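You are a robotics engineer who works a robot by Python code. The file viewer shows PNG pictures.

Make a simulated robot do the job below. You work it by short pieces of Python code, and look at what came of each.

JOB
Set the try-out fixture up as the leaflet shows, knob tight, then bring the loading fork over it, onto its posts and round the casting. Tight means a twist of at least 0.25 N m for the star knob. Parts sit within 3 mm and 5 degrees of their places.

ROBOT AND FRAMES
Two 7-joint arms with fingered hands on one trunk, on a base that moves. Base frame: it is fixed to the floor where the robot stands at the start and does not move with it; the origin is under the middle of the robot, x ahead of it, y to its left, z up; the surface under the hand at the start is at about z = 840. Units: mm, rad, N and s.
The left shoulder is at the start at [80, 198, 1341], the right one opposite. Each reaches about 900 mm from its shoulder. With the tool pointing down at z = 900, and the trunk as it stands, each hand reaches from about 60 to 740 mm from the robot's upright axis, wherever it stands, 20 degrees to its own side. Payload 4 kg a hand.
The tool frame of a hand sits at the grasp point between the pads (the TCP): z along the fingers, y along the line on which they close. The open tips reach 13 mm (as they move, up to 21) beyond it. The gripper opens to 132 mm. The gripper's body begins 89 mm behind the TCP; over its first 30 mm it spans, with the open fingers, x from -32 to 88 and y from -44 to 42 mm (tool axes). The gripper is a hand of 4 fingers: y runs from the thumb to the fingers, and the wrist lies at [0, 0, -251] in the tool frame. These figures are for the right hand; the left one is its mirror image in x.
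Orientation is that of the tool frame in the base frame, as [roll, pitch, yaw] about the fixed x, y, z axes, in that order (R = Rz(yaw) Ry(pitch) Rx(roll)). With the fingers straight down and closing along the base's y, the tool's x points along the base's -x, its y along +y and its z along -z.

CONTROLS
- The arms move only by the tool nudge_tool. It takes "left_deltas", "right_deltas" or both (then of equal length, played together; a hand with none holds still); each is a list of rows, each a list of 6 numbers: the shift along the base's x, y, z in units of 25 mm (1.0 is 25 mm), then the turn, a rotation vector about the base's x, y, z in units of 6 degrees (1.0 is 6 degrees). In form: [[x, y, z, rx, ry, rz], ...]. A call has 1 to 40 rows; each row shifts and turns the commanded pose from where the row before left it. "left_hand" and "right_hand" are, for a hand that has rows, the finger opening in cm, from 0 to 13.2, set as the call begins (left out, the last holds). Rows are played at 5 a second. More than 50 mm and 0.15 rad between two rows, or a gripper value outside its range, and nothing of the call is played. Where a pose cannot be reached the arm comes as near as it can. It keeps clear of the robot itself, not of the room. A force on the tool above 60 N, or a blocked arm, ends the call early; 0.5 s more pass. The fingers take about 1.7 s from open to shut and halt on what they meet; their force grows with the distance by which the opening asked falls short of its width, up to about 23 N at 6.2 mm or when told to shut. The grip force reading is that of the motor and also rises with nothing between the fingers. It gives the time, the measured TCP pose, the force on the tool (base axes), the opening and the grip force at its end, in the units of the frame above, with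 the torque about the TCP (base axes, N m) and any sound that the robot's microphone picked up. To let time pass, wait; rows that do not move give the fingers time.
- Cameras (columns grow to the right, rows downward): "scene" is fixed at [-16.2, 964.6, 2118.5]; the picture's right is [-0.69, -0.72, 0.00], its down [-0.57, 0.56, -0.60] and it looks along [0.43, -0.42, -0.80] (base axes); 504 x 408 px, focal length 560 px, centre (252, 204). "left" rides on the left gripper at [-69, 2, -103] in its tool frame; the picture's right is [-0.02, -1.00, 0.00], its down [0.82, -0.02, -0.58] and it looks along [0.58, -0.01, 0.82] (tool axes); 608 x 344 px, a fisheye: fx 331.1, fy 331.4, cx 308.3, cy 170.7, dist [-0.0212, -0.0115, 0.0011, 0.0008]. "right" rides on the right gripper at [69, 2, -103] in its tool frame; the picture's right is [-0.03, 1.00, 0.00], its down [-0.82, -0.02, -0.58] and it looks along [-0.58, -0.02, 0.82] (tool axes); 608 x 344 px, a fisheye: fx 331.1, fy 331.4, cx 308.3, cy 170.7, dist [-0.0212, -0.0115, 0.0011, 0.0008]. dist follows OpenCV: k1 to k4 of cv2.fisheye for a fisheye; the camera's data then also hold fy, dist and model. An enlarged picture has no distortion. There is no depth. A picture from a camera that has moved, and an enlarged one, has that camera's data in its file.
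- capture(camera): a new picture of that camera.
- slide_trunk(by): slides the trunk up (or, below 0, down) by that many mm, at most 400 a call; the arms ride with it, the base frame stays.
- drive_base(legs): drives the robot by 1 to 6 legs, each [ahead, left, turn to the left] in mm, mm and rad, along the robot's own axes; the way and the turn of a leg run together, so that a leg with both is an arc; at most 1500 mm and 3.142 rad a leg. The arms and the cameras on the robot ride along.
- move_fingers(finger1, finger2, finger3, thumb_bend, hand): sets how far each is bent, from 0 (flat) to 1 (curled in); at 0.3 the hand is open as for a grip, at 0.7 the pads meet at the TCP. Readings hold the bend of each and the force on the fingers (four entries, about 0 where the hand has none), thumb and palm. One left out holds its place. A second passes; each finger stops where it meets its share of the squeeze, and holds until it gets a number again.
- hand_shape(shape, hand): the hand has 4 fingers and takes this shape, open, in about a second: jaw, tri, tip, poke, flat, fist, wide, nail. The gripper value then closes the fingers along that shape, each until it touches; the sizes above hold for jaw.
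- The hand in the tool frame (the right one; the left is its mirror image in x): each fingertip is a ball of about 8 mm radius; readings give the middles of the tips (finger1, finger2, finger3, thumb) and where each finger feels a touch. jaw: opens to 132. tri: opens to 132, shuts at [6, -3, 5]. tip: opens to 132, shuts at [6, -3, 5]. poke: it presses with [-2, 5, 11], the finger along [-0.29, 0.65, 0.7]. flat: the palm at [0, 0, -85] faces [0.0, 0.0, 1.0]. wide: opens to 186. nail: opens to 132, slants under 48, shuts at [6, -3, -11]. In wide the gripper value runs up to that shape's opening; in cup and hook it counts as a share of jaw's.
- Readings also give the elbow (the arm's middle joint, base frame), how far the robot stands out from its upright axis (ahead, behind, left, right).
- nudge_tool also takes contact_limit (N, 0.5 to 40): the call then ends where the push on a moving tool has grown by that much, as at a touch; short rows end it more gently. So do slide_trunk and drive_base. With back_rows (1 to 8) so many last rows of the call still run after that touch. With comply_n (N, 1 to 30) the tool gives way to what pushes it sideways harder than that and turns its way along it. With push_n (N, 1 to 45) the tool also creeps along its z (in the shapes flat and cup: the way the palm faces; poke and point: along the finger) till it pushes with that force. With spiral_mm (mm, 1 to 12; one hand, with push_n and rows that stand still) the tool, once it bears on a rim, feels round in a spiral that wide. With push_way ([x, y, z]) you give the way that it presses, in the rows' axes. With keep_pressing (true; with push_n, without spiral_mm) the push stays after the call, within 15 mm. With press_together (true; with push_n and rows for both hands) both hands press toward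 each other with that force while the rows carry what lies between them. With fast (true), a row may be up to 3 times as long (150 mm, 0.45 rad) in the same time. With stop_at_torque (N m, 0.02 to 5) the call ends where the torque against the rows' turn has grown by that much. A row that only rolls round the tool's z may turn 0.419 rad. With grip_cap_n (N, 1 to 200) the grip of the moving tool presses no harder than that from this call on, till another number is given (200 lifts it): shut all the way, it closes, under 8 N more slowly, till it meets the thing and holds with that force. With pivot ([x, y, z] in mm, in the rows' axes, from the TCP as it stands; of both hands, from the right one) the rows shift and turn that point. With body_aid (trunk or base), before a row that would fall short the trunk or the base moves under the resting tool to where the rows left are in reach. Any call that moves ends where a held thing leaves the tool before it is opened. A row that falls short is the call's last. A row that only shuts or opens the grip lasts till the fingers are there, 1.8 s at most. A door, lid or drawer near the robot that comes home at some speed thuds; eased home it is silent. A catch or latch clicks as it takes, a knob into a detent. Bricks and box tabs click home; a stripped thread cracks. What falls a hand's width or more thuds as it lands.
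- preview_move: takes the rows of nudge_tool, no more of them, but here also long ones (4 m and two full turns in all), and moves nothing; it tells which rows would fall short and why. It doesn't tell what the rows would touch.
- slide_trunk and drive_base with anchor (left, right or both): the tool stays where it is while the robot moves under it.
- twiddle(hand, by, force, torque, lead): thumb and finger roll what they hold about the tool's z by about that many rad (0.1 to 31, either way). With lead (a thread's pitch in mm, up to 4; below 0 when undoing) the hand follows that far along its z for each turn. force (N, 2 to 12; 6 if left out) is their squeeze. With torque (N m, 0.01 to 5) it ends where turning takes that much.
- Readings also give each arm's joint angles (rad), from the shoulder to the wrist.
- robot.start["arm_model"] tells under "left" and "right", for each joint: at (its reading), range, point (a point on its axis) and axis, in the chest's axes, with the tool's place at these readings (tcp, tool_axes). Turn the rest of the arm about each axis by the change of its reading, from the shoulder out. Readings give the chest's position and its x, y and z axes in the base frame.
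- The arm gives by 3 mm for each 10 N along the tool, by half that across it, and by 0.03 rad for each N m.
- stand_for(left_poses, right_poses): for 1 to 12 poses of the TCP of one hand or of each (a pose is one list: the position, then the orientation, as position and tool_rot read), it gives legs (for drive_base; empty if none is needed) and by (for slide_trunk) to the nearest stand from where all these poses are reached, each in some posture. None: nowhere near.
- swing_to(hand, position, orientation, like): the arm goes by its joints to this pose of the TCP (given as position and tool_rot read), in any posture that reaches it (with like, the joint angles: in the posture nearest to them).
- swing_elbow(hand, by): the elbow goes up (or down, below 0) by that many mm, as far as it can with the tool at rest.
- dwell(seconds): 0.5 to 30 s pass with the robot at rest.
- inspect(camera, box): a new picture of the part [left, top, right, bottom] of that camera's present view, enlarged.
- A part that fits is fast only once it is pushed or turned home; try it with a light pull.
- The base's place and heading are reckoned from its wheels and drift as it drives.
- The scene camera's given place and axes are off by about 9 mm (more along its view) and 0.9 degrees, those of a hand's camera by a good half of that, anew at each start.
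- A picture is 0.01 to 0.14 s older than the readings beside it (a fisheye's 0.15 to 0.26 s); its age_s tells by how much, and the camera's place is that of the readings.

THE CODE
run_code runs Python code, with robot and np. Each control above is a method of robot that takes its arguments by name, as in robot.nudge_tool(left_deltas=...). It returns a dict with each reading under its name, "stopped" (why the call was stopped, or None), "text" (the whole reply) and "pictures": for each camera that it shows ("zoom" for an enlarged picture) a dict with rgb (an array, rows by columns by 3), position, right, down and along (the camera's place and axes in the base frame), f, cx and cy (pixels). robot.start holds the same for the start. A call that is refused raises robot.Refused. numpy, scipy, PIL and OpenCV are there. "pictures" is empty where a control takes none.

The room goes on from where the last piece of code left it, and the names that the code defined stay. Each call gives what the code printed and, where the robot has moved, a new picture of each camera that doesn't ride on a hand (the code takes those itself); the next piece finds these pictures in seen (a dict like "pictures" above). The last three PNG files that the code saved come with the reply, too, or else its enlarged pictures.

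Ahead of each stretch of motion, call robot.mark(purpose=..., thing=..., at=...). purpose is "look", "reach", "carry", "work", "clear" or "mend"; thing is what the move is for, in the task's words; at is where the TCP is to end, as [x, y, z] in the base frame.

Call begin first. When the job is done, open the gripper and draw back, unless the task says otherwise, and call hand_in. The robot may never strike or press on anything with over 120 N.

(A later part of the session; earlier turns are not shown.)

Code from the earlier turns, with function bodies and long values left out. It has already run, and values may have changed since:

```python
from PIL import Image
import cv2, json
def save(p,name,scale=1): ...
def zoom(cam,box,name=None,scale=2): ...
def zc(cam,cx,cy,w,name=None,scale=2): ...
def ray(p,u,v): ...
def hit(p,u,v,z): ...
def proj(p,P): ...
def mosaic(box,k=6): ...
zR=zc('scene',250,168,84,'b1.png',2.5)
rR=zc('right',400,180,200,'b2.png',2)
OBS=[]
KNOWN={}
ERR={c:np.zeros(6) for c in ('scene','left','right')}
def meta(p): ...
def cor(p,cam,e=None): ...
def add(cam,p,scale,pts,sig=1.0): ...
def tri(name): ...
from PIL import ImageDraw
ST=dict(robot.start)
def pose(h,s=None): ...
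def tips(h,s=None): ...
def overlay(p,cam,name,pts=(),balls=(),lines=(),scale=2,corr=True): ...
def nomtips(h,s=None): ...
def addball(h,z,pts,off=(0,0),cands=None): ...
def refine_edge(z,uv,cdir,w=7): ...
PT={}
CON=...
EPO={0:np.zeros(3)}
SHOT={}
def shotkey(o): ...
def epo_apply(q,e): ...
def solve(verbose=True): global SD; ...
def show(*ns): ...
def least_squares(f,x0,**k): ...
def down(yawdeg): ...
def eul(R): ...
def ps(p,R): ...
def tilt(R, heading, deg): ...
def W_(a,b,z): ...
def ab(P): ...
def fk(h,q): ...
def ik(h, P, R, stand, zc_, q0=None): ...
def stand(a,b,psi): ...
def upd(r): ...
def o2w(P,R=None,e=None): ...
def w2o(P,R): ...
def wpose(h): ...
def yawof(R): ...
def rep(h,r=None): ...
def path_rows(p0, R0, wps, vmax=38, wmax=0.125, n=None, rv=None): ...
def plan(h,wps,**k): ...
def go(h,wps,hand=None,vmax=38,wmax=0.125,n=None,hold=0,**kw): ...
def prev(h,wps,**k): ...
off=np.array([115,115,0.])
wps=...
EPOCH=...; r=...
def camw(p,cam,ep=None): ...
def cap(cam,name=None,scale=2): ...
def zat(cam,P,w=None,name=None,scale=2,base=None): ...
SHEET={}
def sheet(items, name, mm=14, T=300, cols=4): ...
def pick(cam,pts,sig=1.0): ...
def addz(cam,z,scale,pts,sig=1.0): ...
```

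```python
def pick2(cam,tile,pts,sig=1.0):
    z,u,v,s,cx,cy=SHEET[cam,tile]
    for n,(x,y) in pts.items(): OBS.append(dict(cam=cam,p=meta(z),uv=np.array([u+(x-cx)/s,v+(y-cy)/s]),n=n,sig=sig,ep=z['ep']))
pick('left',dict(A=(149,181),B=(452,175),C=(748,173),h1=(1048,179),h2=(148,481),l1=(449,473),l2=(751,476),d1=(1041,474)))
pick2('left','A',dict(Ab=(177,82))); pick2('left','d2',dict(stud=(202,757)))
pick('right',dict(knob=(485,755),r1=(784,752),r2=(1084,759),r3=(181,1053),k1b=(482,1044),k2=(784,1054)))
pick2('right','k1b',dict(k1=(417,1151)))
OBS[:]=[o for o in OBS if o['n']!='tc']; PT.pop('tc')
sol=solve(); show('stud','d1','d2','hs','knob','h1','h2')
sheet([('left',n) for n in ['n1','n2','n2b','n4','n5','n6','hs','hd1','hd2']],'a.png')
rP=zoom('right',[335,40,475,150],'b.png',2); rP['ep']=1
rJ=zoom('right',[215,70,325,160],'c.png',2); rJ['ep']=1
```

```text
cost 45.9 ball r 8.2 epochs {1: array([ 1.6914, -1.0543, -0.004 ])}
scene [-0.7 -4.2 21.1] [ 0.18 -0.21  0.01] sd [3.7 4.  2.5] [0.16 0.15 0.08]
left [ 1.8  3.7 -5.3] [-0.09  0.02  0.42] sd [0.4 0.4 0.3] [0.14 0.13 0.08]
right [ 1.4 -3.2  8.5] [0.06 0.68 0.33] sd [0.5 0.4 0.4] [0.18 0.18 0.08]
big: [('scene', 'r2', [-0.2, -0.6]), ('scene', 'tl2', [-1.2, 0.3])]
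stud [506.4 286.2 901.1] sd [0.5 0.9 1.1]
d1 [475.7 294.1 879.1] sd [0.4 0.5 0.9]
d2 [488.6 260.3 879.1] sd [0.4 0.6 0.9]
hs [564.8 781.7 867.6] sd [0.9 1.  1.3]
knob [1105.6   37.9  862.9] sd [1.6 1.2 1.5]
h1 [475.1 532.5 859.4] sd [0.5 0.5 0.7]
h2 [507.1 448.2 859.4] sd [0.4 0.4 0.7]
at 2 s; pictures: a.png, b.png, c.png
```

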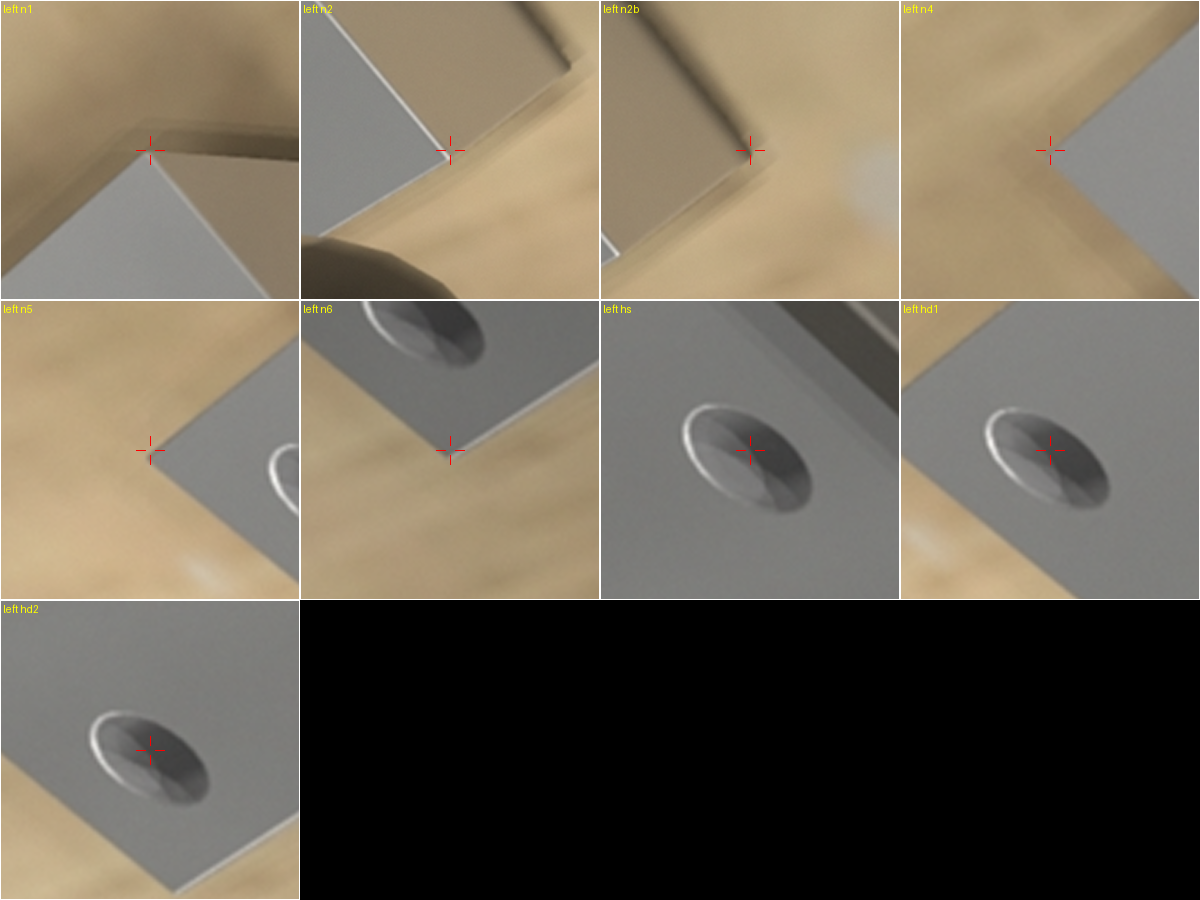

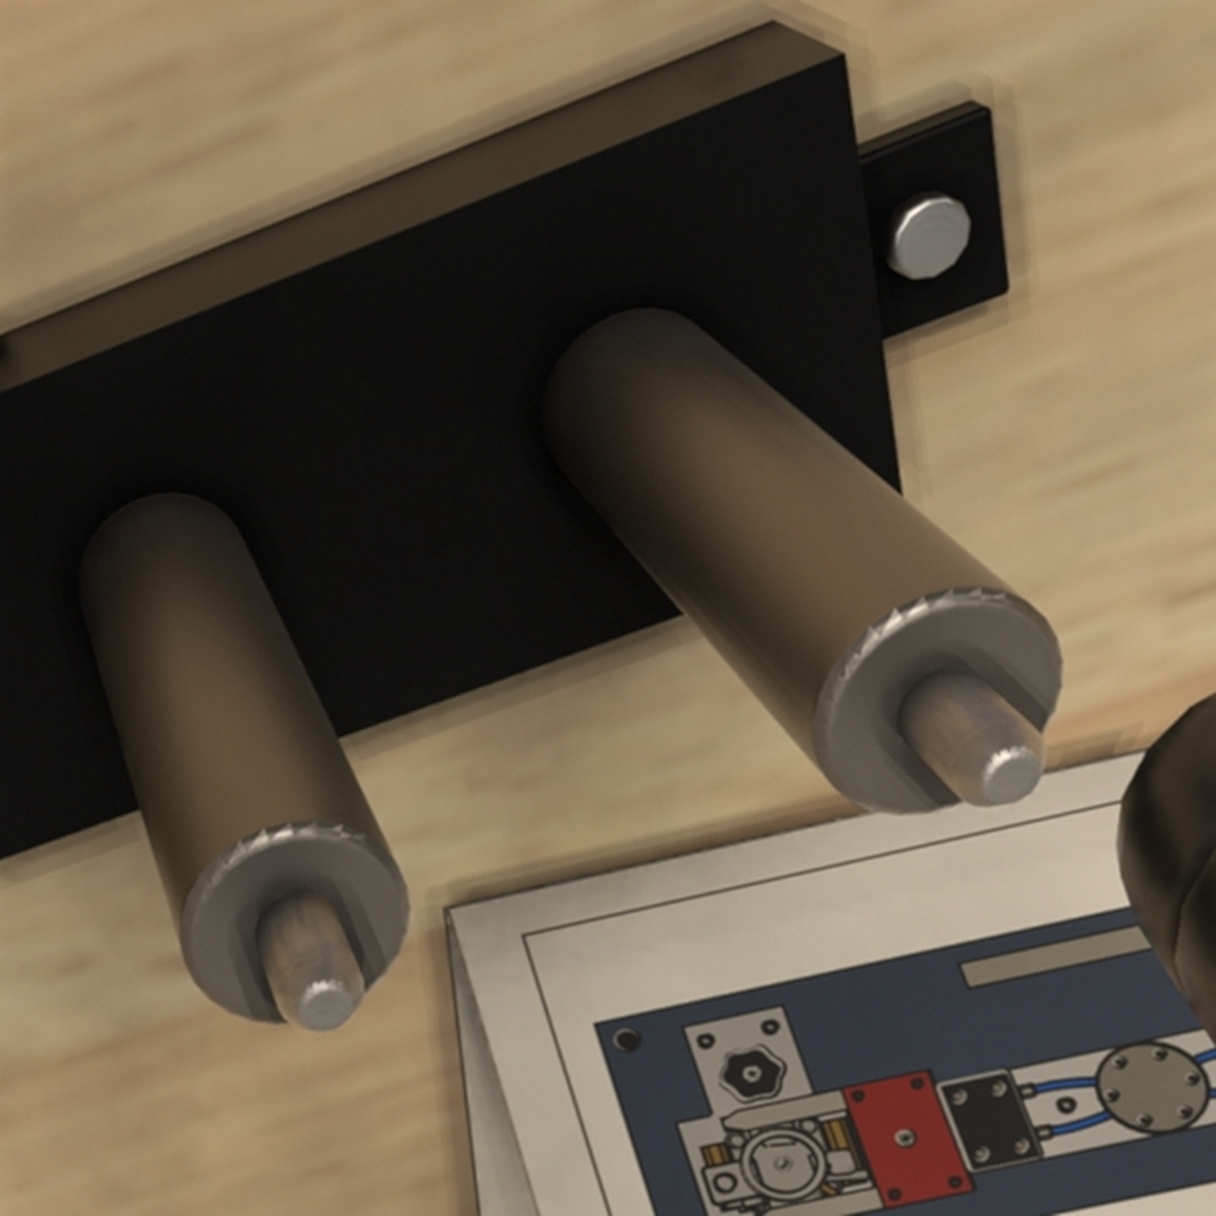

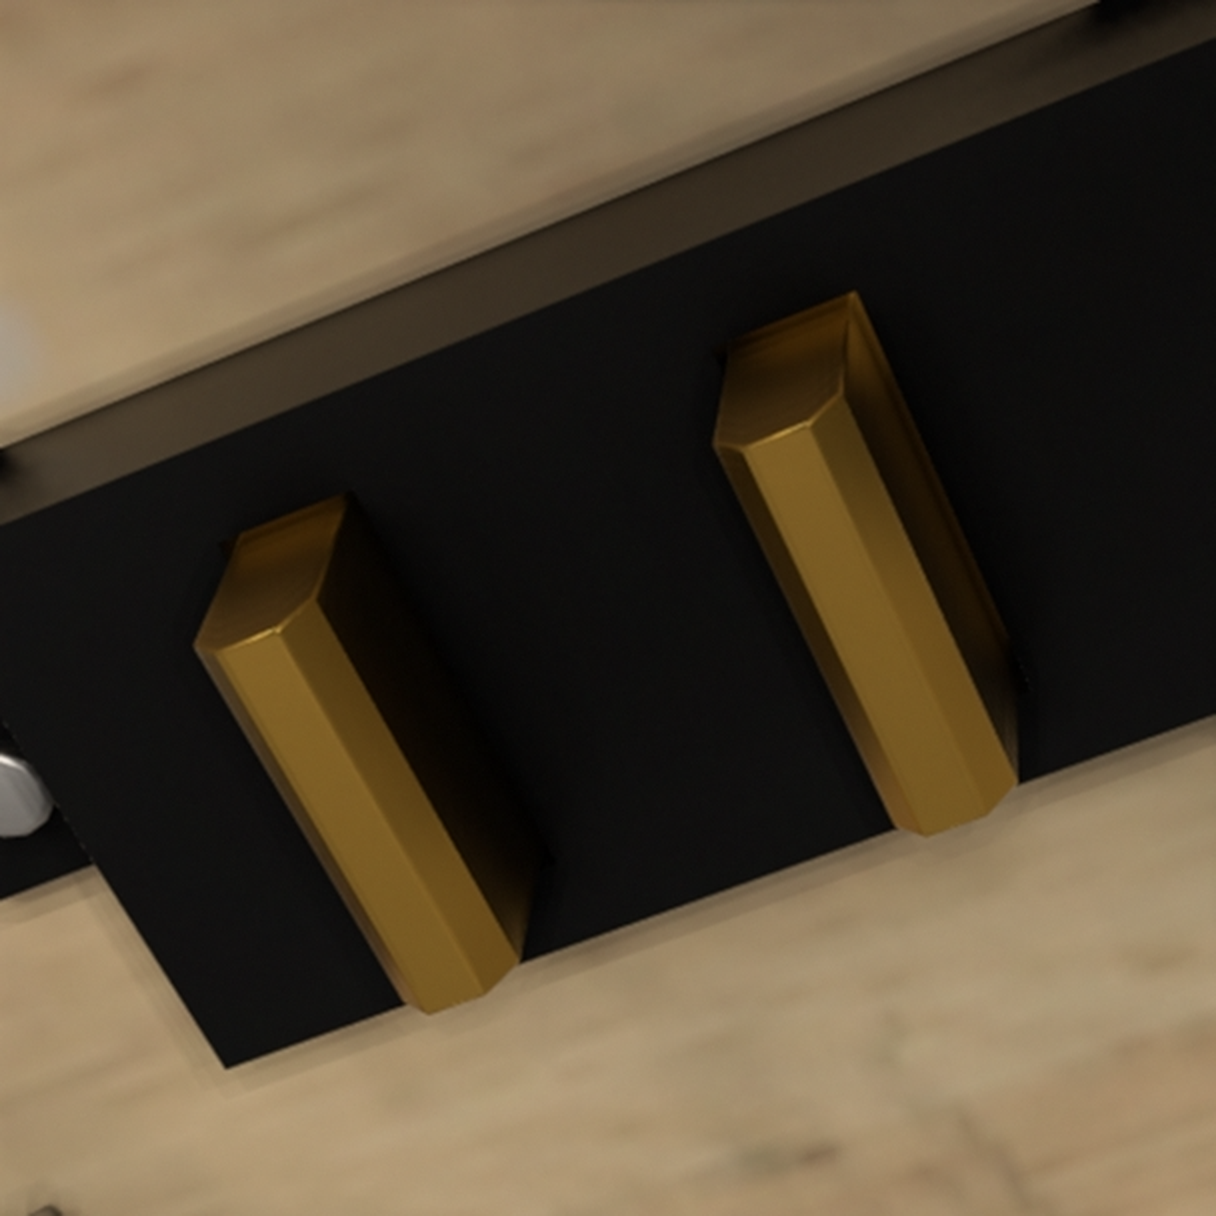

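```python
pick('left',dict(n1=(147,152),n2=(451,159),n4=(1050,155),n5=(146,458),n6=(449,459),hs=(747,459),hd1=(1047,459),hd2=(150,758)))
addz('right',rP,2,dict(p1f=(295,925),p1t=(326,1008),p2f=(938,703),p2t=(1012,774),k3=(846,55),k3b=(774,21)))
addz('scene',zR,2.5,dict(p1f=(531,209),p1t=(530,150),p2f=(387,429),p2t=(385,371),k3=(475,922),k3b=(475,1003),k4=(190,823)))
addz('right',rJ,2,dict(j1a=(222,653),j1b=(279,630),j1c=(429,1014),j1d=(486,992),j2a=(750,448),j2b=(810,424),j2c=(924,836),j2d=(985,815)))
for n_,uv in dict(j1a=(301,717),j1b=(334,706),j1c=(352,841),j1d=(378,835),j2a=(537,644),j2b=(568,634),j2c=(577,776),j2d=(605,768)).items(): addz('right',dict(rR,ep=0),2,{n_:uv},sig=2)
CON+=[('z','k1','k3'),('z','k1','k4'),('v','k3','k3b'),('z','k3b','Ab'),('z','p1f','p2f'),('z','p1t','p2t')]+[('z','j1a',x,0.3) for x in ['j1b','j1c','j1d','j2a','j2b','j2c','j2d']]
sol=solve(); show('stud','hs','hd1','hd2','p1f','p1t','p2f','p2t','k1','k3','j1a','j1b','j1c','j1d','j2a','j2b','j2c','j2d')
z=zoom('right',[405,130,485,185],None,2); Image.fromarray(np.asarray(z['rgb']).astype(np.uint8)).rotate(168,Image.BICUBIC).resize((1216,1216),Image.LANCZOS).save('a.png')
z=zoom('right',[520,100,608,215],None,2); Image.fromarray(np.asarray(z['rgb']).astype(np.uint8)).rotate(180,Image.BICUBIC).resize((1216,1216),Image.LANCZOS).save('b.png')
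zCs=zc('scene',293,165,84,'c.png',2.5)
```

```text
cost 57.4 ball r 8.24 epochs {1: array([ 1.7376, -1.5166, -0.0039])}
scene [ 0.2 -0.2 23. ] [ 0.35 -0.24  0.03] sd [3.1 2.7 2.1] [0.11 0.13 0.07]
left [ 1.8  3.5 -5.3] [-0.13  0.03  0.44] sd [0.4 0.4 0.3] [0.13 0.11 0.08]
right [ 1.4 -3.6  8.6] [-0.13  0.7   0.29] sd [0.5 0.4 0.4] [0.14 0.15 0.07]
big: [('scene', 'r2', [-0.1, -0.7])]
stud [506.5 286.4 901.5] sd [0.5 0.9 1. ]
hs [564.4 781.1 868.6] sd [0.6 0.8 0.7]
hd1 [567.9 812.6 868.6] sd [0.7 0.9 0.7]
hd2 [536.2 795.5 868.5] sd [0.6 0.8 0.7]
p1f [780.1 236.8 959.6] sd [0.5 0.5 0.6]
p1t [780.1 236.8 975.4] sd [0.5 0.5 0.6]
p2f [758.9 292.6 959.6] sd [0.5 0.5 0.6]
p2t [758.7 292.6 975.3] sd [0.5 0.4 0.6]
k1 [805.4  86.6 864.7] sd [0.8 0.6 0.6]
k3 [720.7 309.8 864.7] sd [0.6 0.5 0.6]
j1a [804.3 120.1 887.3] sd [0.8 0.6 0.9]
j1b [802.1 125.7 887.4] sd [0.8 0.6 0.9]
j1c [841.3 133.7 887.3] sd [0.9 0.6 0.9]
j1d [839.1 139.3 887.3] sd [0.9 0.6 0.9]
j2a [786.5 167.  887.3] sd [0.8 0.6 0.9]
j2b [784.4 172.3 887.3] sd [0.8 0.6 0.9]
j2c [823.5 180.4 887.3] sd [0.9 0.6 0.9]
j2d [821.4 185.9 887.3] sd [0.8 0.6 0.9]
at 2 s; pictures: a.png, b.png, c.png
```

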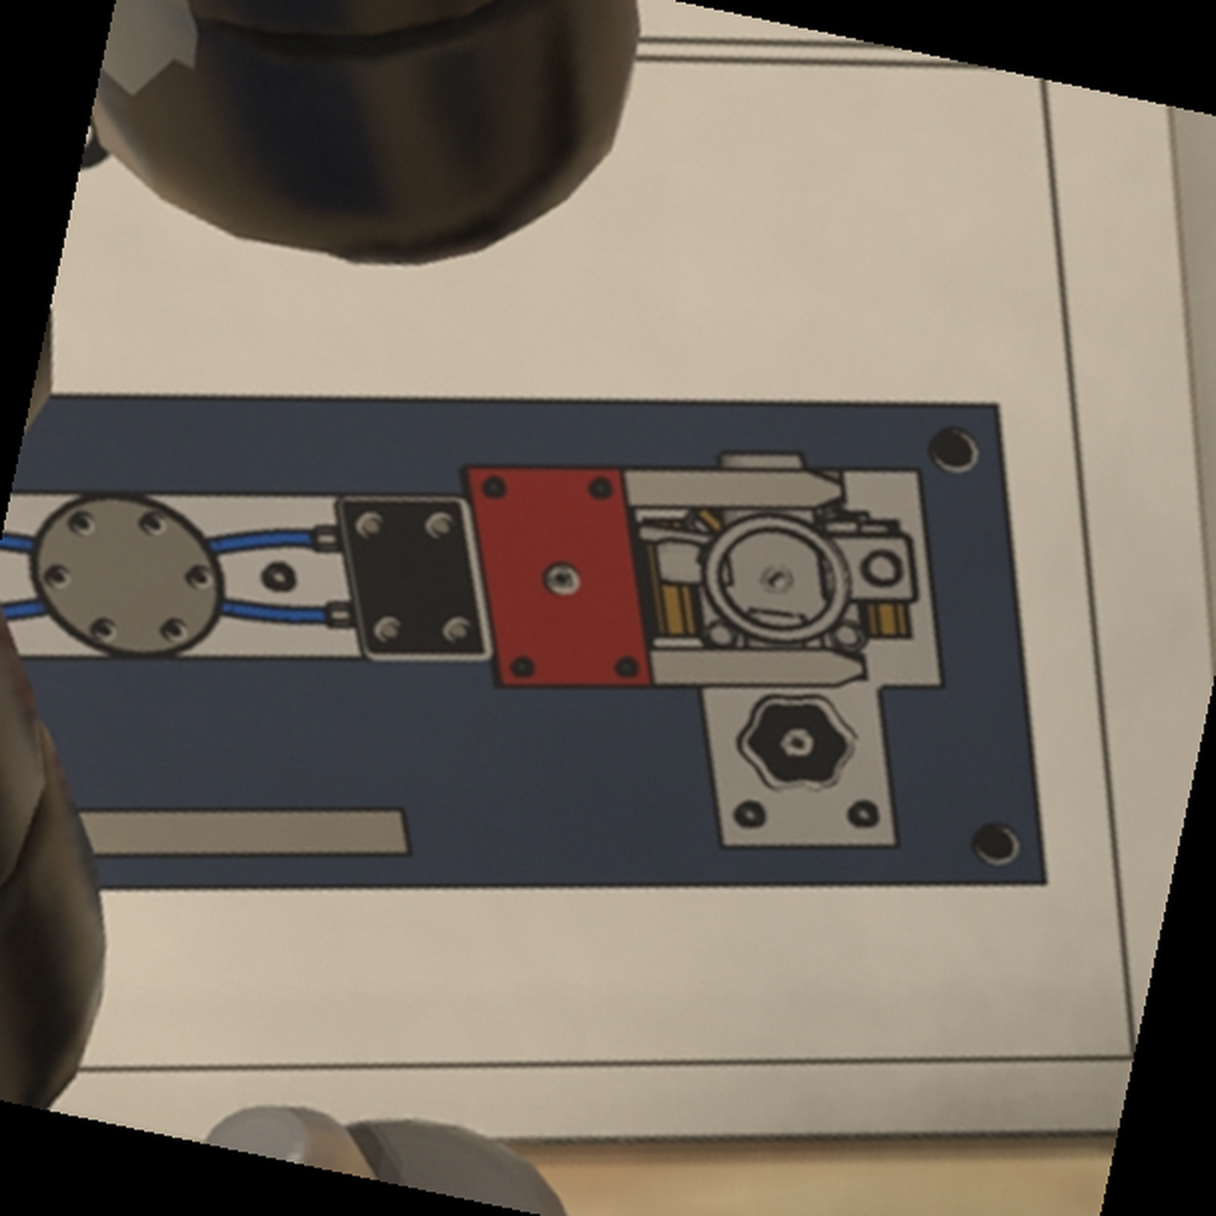

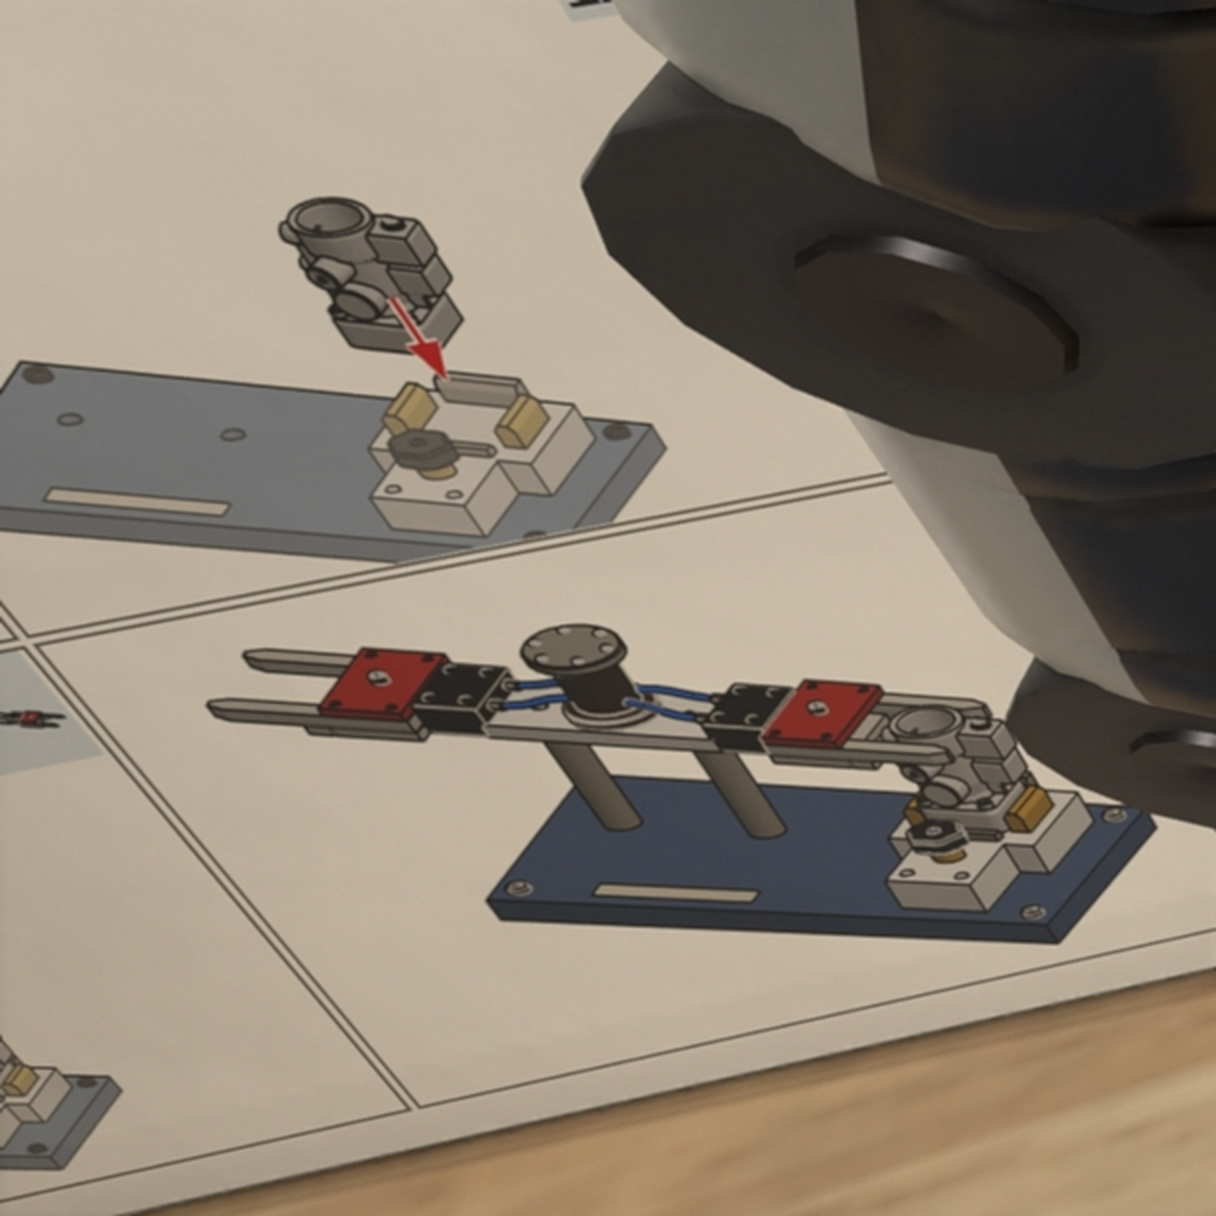

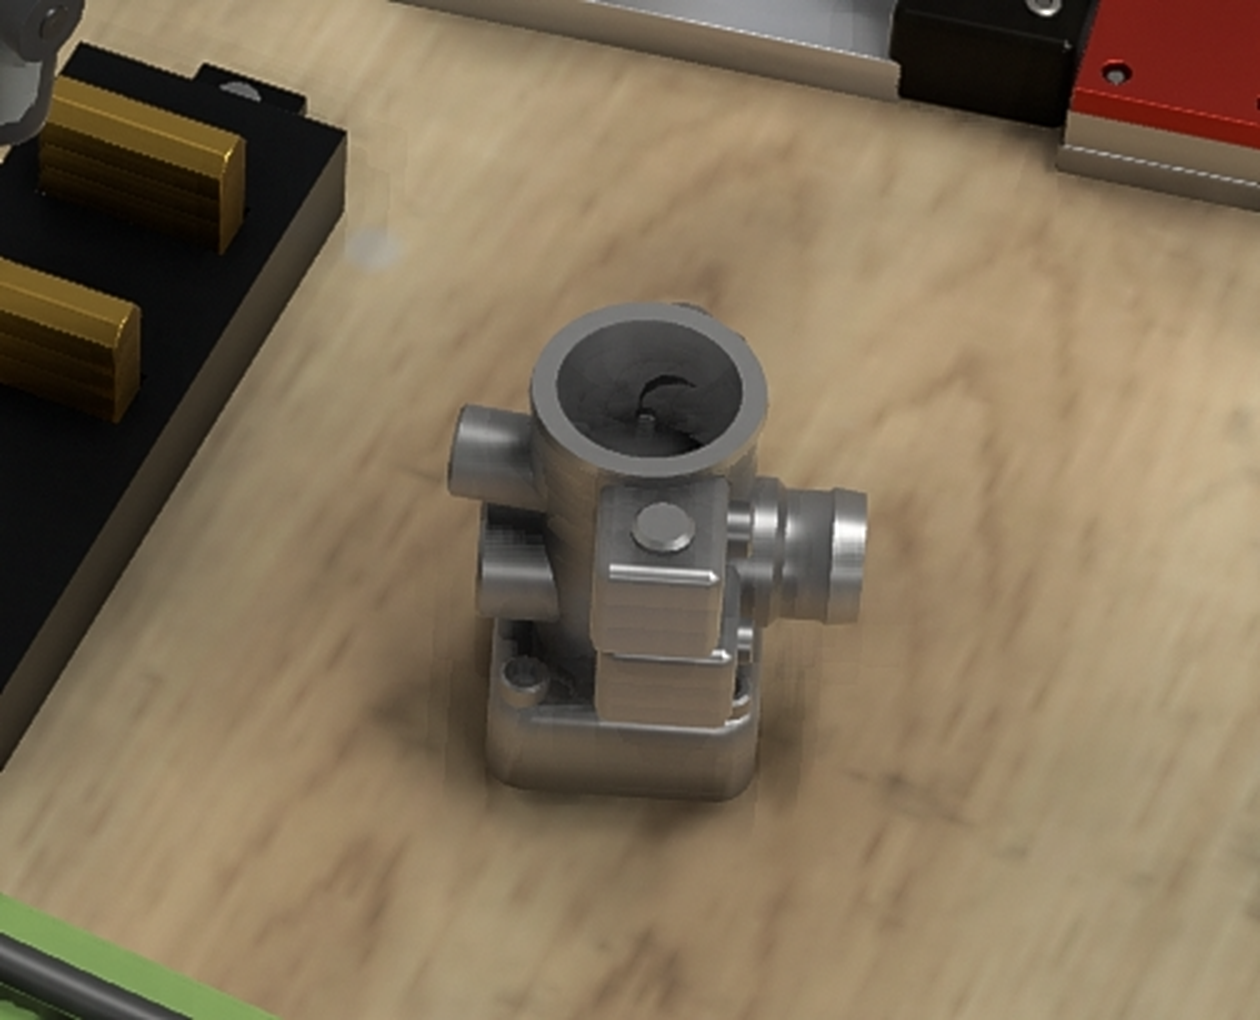

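```python
nu=(PT['n1']-PT['n2'])+(PT['n4']-PT['n3'])+(PT['n5']-PT['n6'])+(PT['hd1']-PT['hd2']); nv=(PT['n1']-PT['n4'])+(PT['n2']-PT['n3'])+(PT['hs']-(PT['hd1']+PT['hd2'])/2)
hd=(np.arctan2(nu[1],nu[0])-np.pi/2)*0.6+np.arctan2(nv[1],nv[0])*0.4
ev=np.array([np.cos(hd),np.sin(hd),0]); eu=np.array([-ev[1],ev[0],0]); print(np.degrees(hd))
NO=PT['hs'].copy(); NO[2]=841
NEST={n:np.array([(PT[n]-NO)@ev,(PT[n]-NO)@eu,PT[n][2]-841]) for n in ['n1','n2','n3','n4','n5','n6','hs','hd1','hd2']}
for n in NEST: print(n,NEST[n].round(1))
G=NO+47*ev; G[2]=866; yawN=np.degrees(hd)
robot.mark(purpose='reach',thing='fixture nest block',at=G.round(0).tolist())
r=go('left',[(G+[0,-8,75],down(yawN+2)),(G+[0,0,38],down(yawN)),(G,down(yawN))],hand=11.8)
print(ST['left_fingertips'])
p=cap('left','a.png')
sheet([('left',n) for n in ['n1','n2','n3','n4','n5','n6','hs','hd1','hd2']],'b.png',mm=10)
```

```text
-61.7190646136978
n1 [95.6 47.6 27.3]
n2 [ 95.7 -48.   27.3]
n3 [ 20.4 -47.9  27.3]
n4 [20.4 47.7 27.3]
n5 [-37.6  27.7  27.6]
n6 [-37.6 -27.8  27.5]
hs [ 0.   0.  27.6]
hd1 [-26.   18.   27.6]
hd2 [-26.  -18.   27.5]
left t 5.8 stopped None pos [585.6 735.3 868.2] yaw -61.62 z-axis [-0.02 -0.01] F [0.2, 0.3, 0.7] T [-0.02, 0.01, 0.01] w 118.6 gf 0.1 q [ 0.81  0.71  0.3   0.59  0.64 -1.96  0.32] trunk 1334.6
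   > left joints allow a turn about the tool's z of: [3.316, -2.793]
[[-18.1, 65.9, 6.0], [18.9, 66.3, 5.9], [18.7, -67.1, 6.4], [-18.2, -67.2, 6.1]]
at 6 s; pictures: scene, a.png, b.png
```

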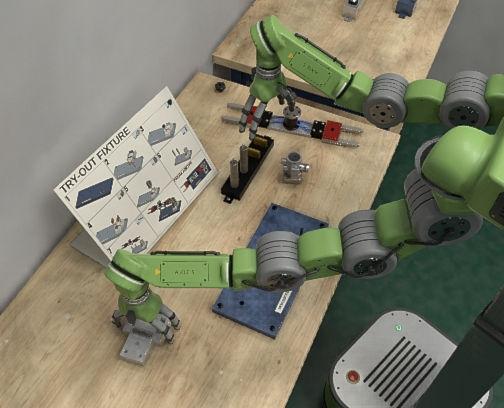

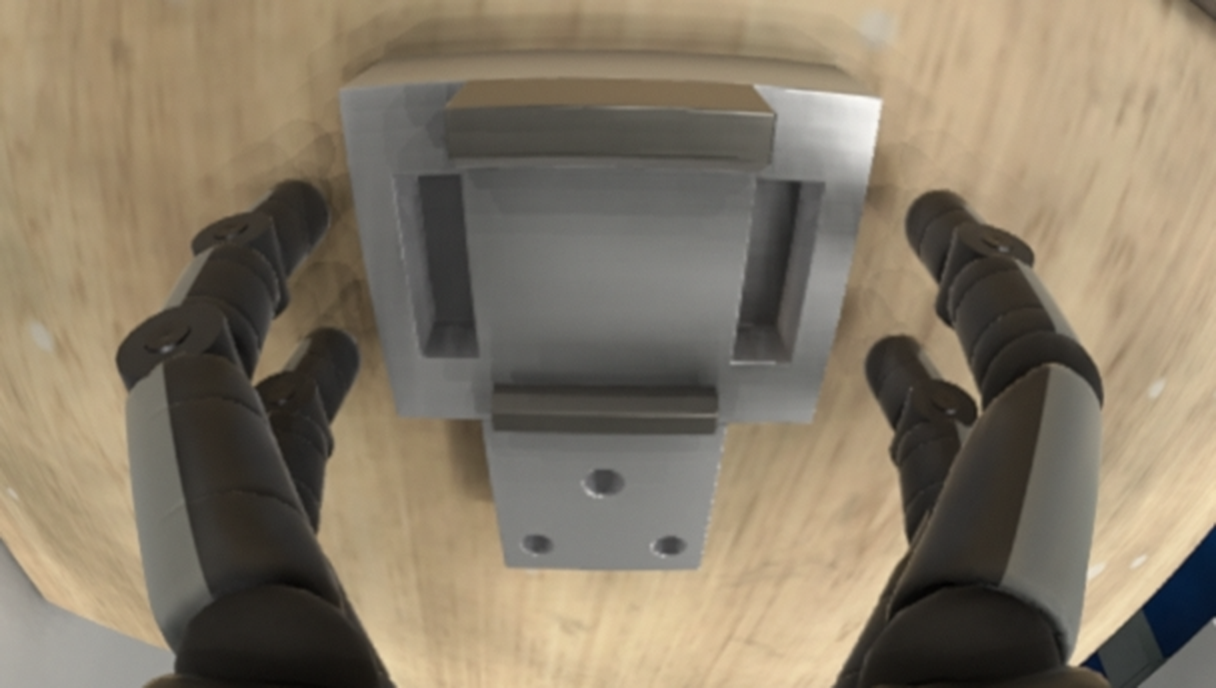

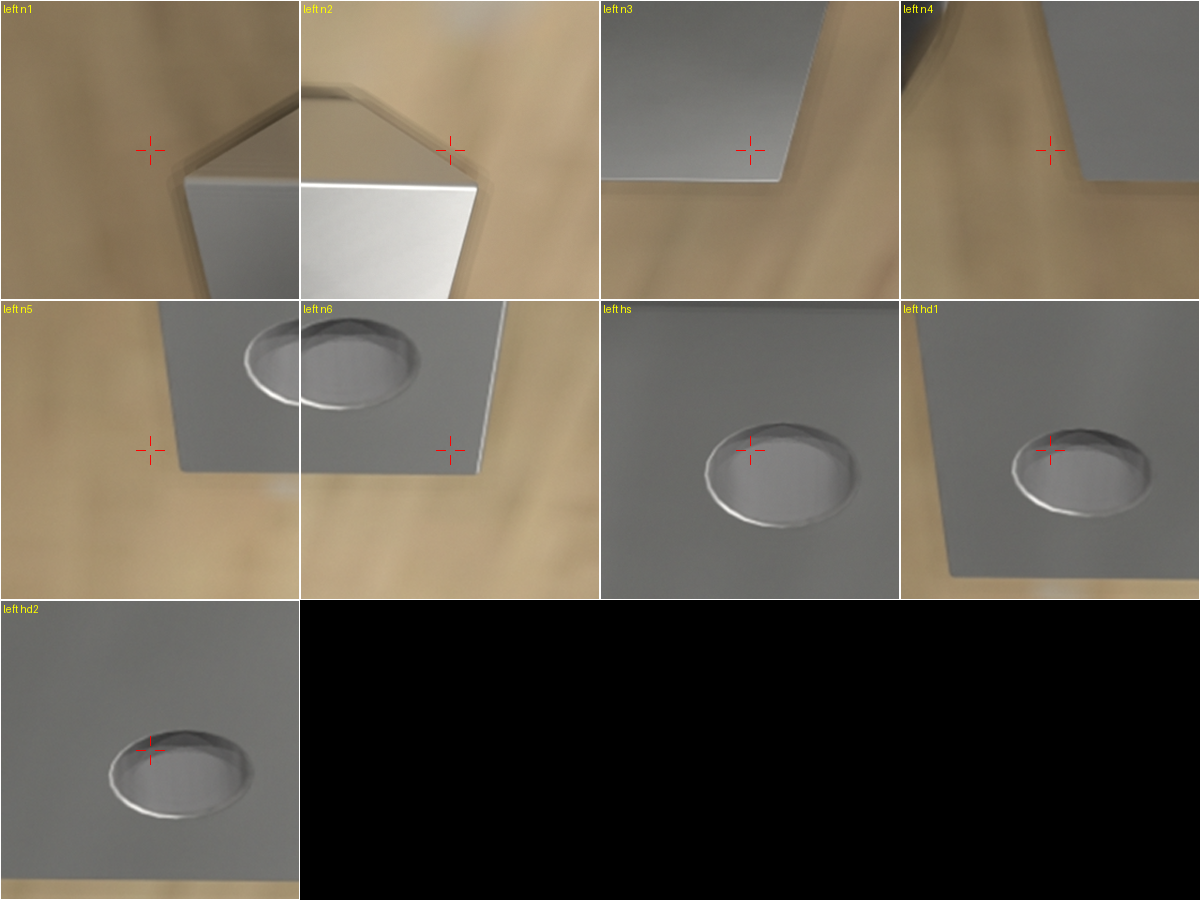

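```python
pick('left',dict(n1=(184,179),n2=(478,187),n3=(780,181),n4=(1084,180),n5=(180,471),n6=(478,474),hs=(781,474.5),hd1=(1082,472.5),hd2=(180.5,774)),sig=0.7)
sol=solve(); show('hs','hd1','hd2','n1','n2','stud','d1','d2')
for s_ in SHOT: print(s_,SHOT[s_][:3].round(2),np.degrees(SHOT[s_][3:]).round(2))
print(ST['left_position'],p['position'],ST['robot x, y, heading'],ST['chest position'],ST['chest axes'])
pp,RR=pose('left'); print(RR.T@(p['position']-pp))
f1=zc('scene',148,325,84); overlay(f1,'scene','a.png',balls=[(o2w(t),8) for t in tips('left')],pts=[PT[n] for n in ['n5','n6','hs','n3']],scale=2.5)
```

```text
cost 69.5 ball r 8.23 epochs {1: array([ 1.9977, -1.4329, -0.0059])}
scene [-0.  -1.7 21.5] [ 0.28 -0.23 -0.01] sd [3.  2.5 1.7] [0.1  0.12 0.06]
left [ 1.5  3.3 -5.3] [-0.24  0.11  0.33] sd [0.3 0.4 0.3] [0.12 0.1  0.07]
right [ 1.1 -3.6  8.5] [-0.1   0.83  0.27] sd [0.5 0.4 0.4] [0.14 0.15 0.07]
big: [('scene', 'r2', [-0.1, -0.7]), ('scene', 'tl2', [-1.3, 0.2])]
hs [563.7 781.7 868.8] sd [0.6 0.7 0.5]
hd1 [567.3 813.2 868.8] sd [0.6 0.7 0.5]
hd2 [535.5 796.1 868.8] sd [0.6 0.7 0.5]
n1 [651.  720.  868.7] sd [0.6 0.6 0.5]
n2 [566.8 674.7 868.7] sd [0.5 0.5 0.6]
stud [506.7 286.5 901.3] sd [0.5 0.9 1. ]
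d1 [475.7 294.1 879.2] sd [0.3 0.5 0.7]
d2 [488.7 260.3 879.2] sd [0.4 0.5 0.7]
('left', np.float64(539.4), np.float64(432.3), np.float64(1088.9)) [ 0.24  0.18 -0.35] [-0.05  0.03  0.04]
('right', np.float64(562.6), np.float64(66.2), np.float64(1170.6)) [ 0.14  0.3  -0.07] [-0.12  0.02  0.06]
('left', np.float64(642.7), np.float64(554.2), np.float64(1087.9)) [-0.39  0.32  0.23] [-0.05 -0.07 -0.14]
('right', np.float64(670.2), np.float64(191.2), np.float64(1170.0)) [-0.18 -0.26  0.08] [ 0.07  0.   -0.14]
('left', np.float64(617.0), np.float64(678.6), np.float64(972.0)) [-0.4  -0.49 -0.1 ] [ 0.07 -0.07 -0.04]
[582.2, 736.8, 868.2] [617.  678.6 972. ] [109.7, 114.8, 0.013] [111.8, 118.6, 1334.6] [[0.9999, 0.0109, -0.0032], [-0.0109, 0.9999, -0.0022], [0.0032, 0.0023, 1.0]]
[ -67.7571922     2.64898174 -103.80108767]
at 6 s; pictures: a.png
```

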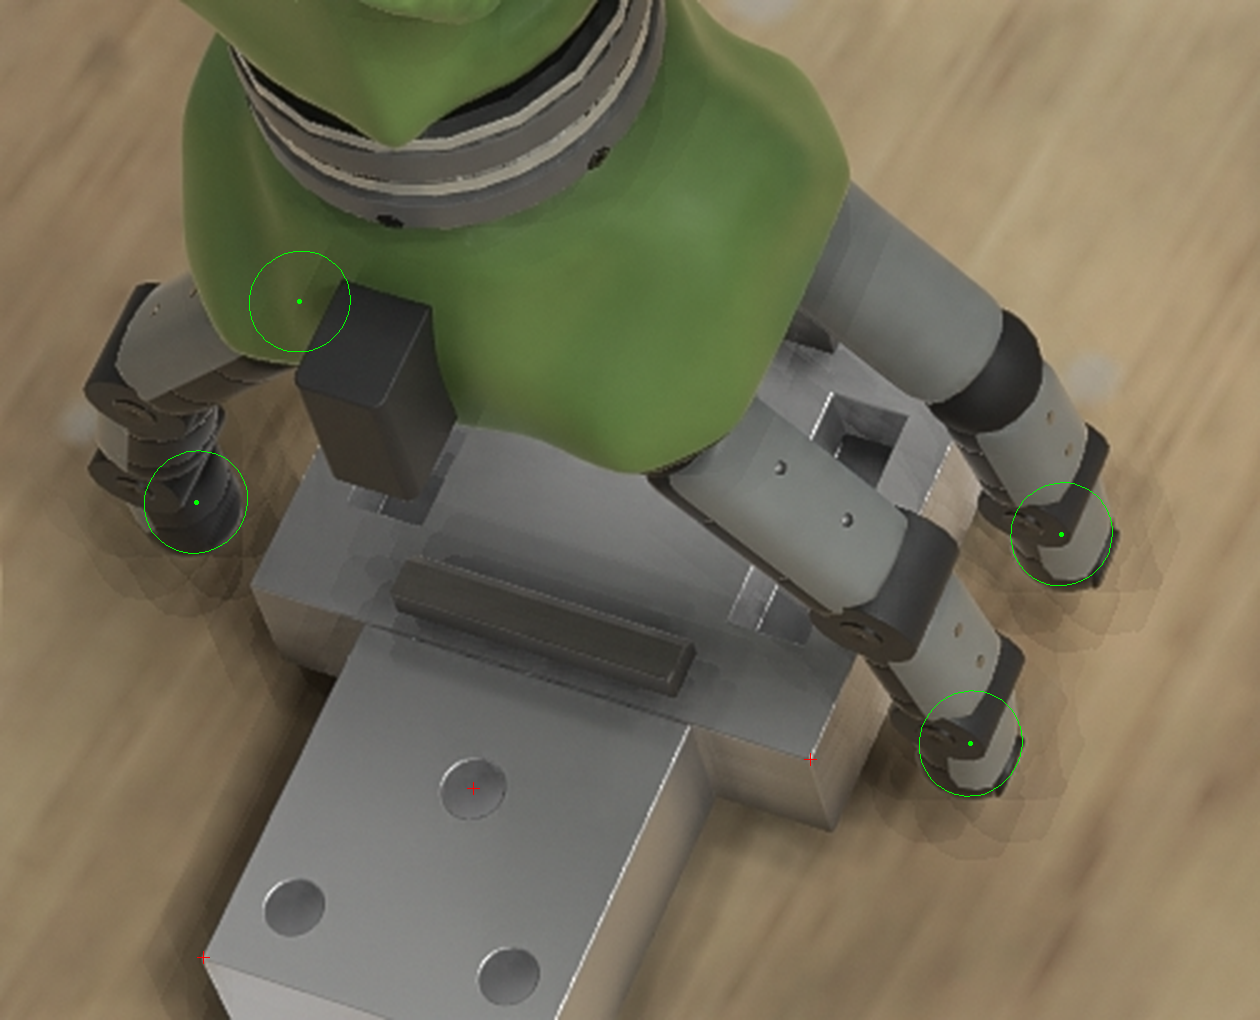

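```python
print(robot.capture(camera='left').keys())
NO=PT['hs'].copy(); NO[2]=841
G=NO+48*ev; G[2]=864
r=go('left',[(G,down(yawN))],hand=10.8,n=2)
r=upd(robot.nudge_tool(left_deltas=[[0]*6]*2,left_hand=0)); rep('left',r); print(ST['left_fingertips'],ST['left_finger forces'])
p=cap('left','a.png')
pp,RR=pose('left'); print(RR.T@(p['position']-pp))
```

```text
dict_keys(['stopped', 'text', 'taken', 'pictures'])
left t 6.6 stopped None pos [587.3 741.8 865.2] yaw -61.74 z-axis [-0.08 -0.04] F [-0.5, 1.0, 0.7] T [-0.03, -0.01, -0.04] w 107.2 gf 0.0 q [ 0.82  0.75  0.26  0.56  0.62 -1.92  0.29] trunk 1334.6
   > left joints allow a turn about the tool's z of: [3.316, -2.793]
left t 7.9 stopped None pos [586.9 741.5 865.4] yaw -61.74 z-axis [-0.05 -0.09] F [-1.6, -0.9, 0.3] T [-0.09, 0.02, -0.01] w 90.9 gf 22.6 q [ 0.82  0.75  0.26  0.56  0.62 -1.92  0.29] trunk 1334.6
   > left joints allow a turn about the tool's z of: [3.316, -2.793]
[[-18.2, 53.5, 6.0], [17.7, 52.8, 5.7], [18.0, -51.6, 6.1], [-18.2, -51.8, 5.3]] [18.5, 18.4, 17.9, 0.0, 20.1, 0.0]
[ -67.49117506    2.27491132 -101.03631064]
at 8 s; pictures: scene, a.png
```

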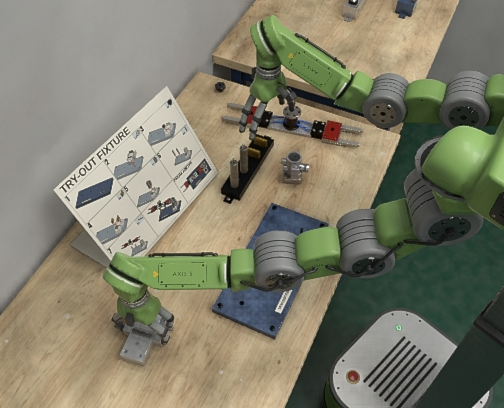

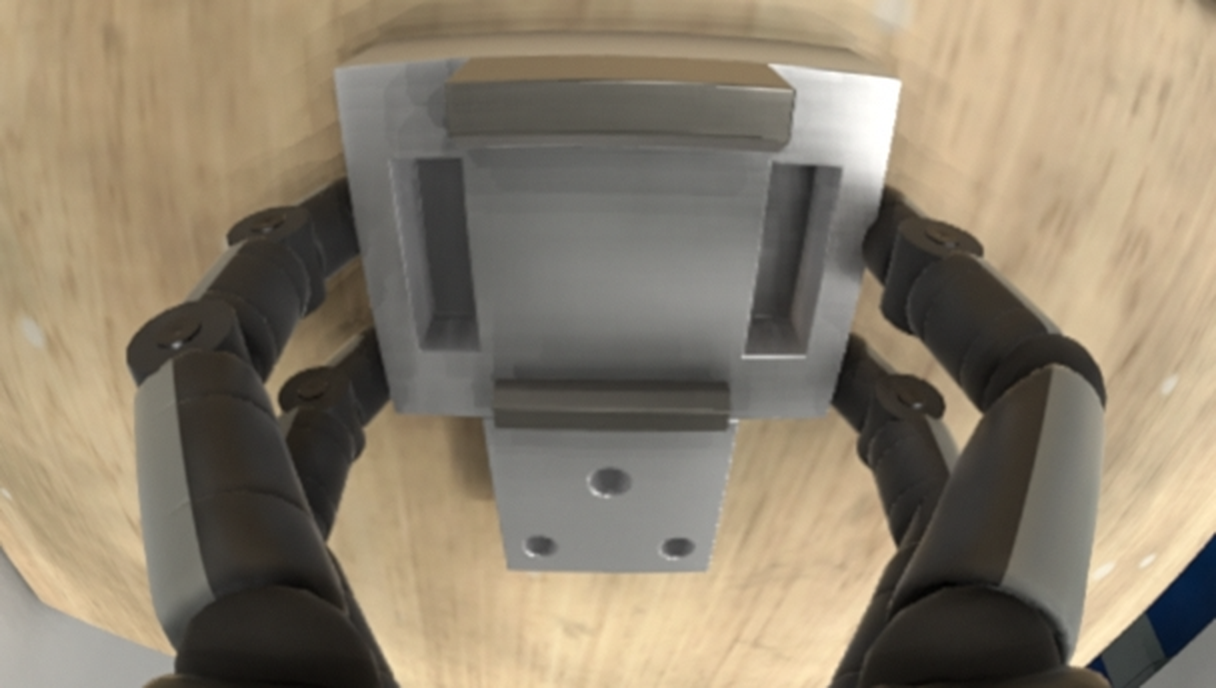

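```python
Uv=PT['C']-PT['B']; Uv[2]=0; Uv/=np.linalg.norm(Uv); Vv=np.array([-Uv[1],Uv[0],0]); print(np.degrees(np.arctan2(Vv[1],Vv[0])))
Dp=PT['C']+PT['A']-PT['B']
sD=Dp-14*Uv-14*Vv+[0,0,4]; sC=PT['C']-14*Uv+14*Vv+[0,0,4]
sheet([('scene',('D',Dp)),('scene',('sD',sD)),('scene','C'),('scene','stud'),('scene','h1'),('scene','h2'),('scene','A'),('scene','B')],'a.png')
zNL=zoom('left',[150,15,470,200],'b.png',2); zNL['ep']=1
```

```text
21.02785468453554
at 8 s; pictures: a.png, b.png
```

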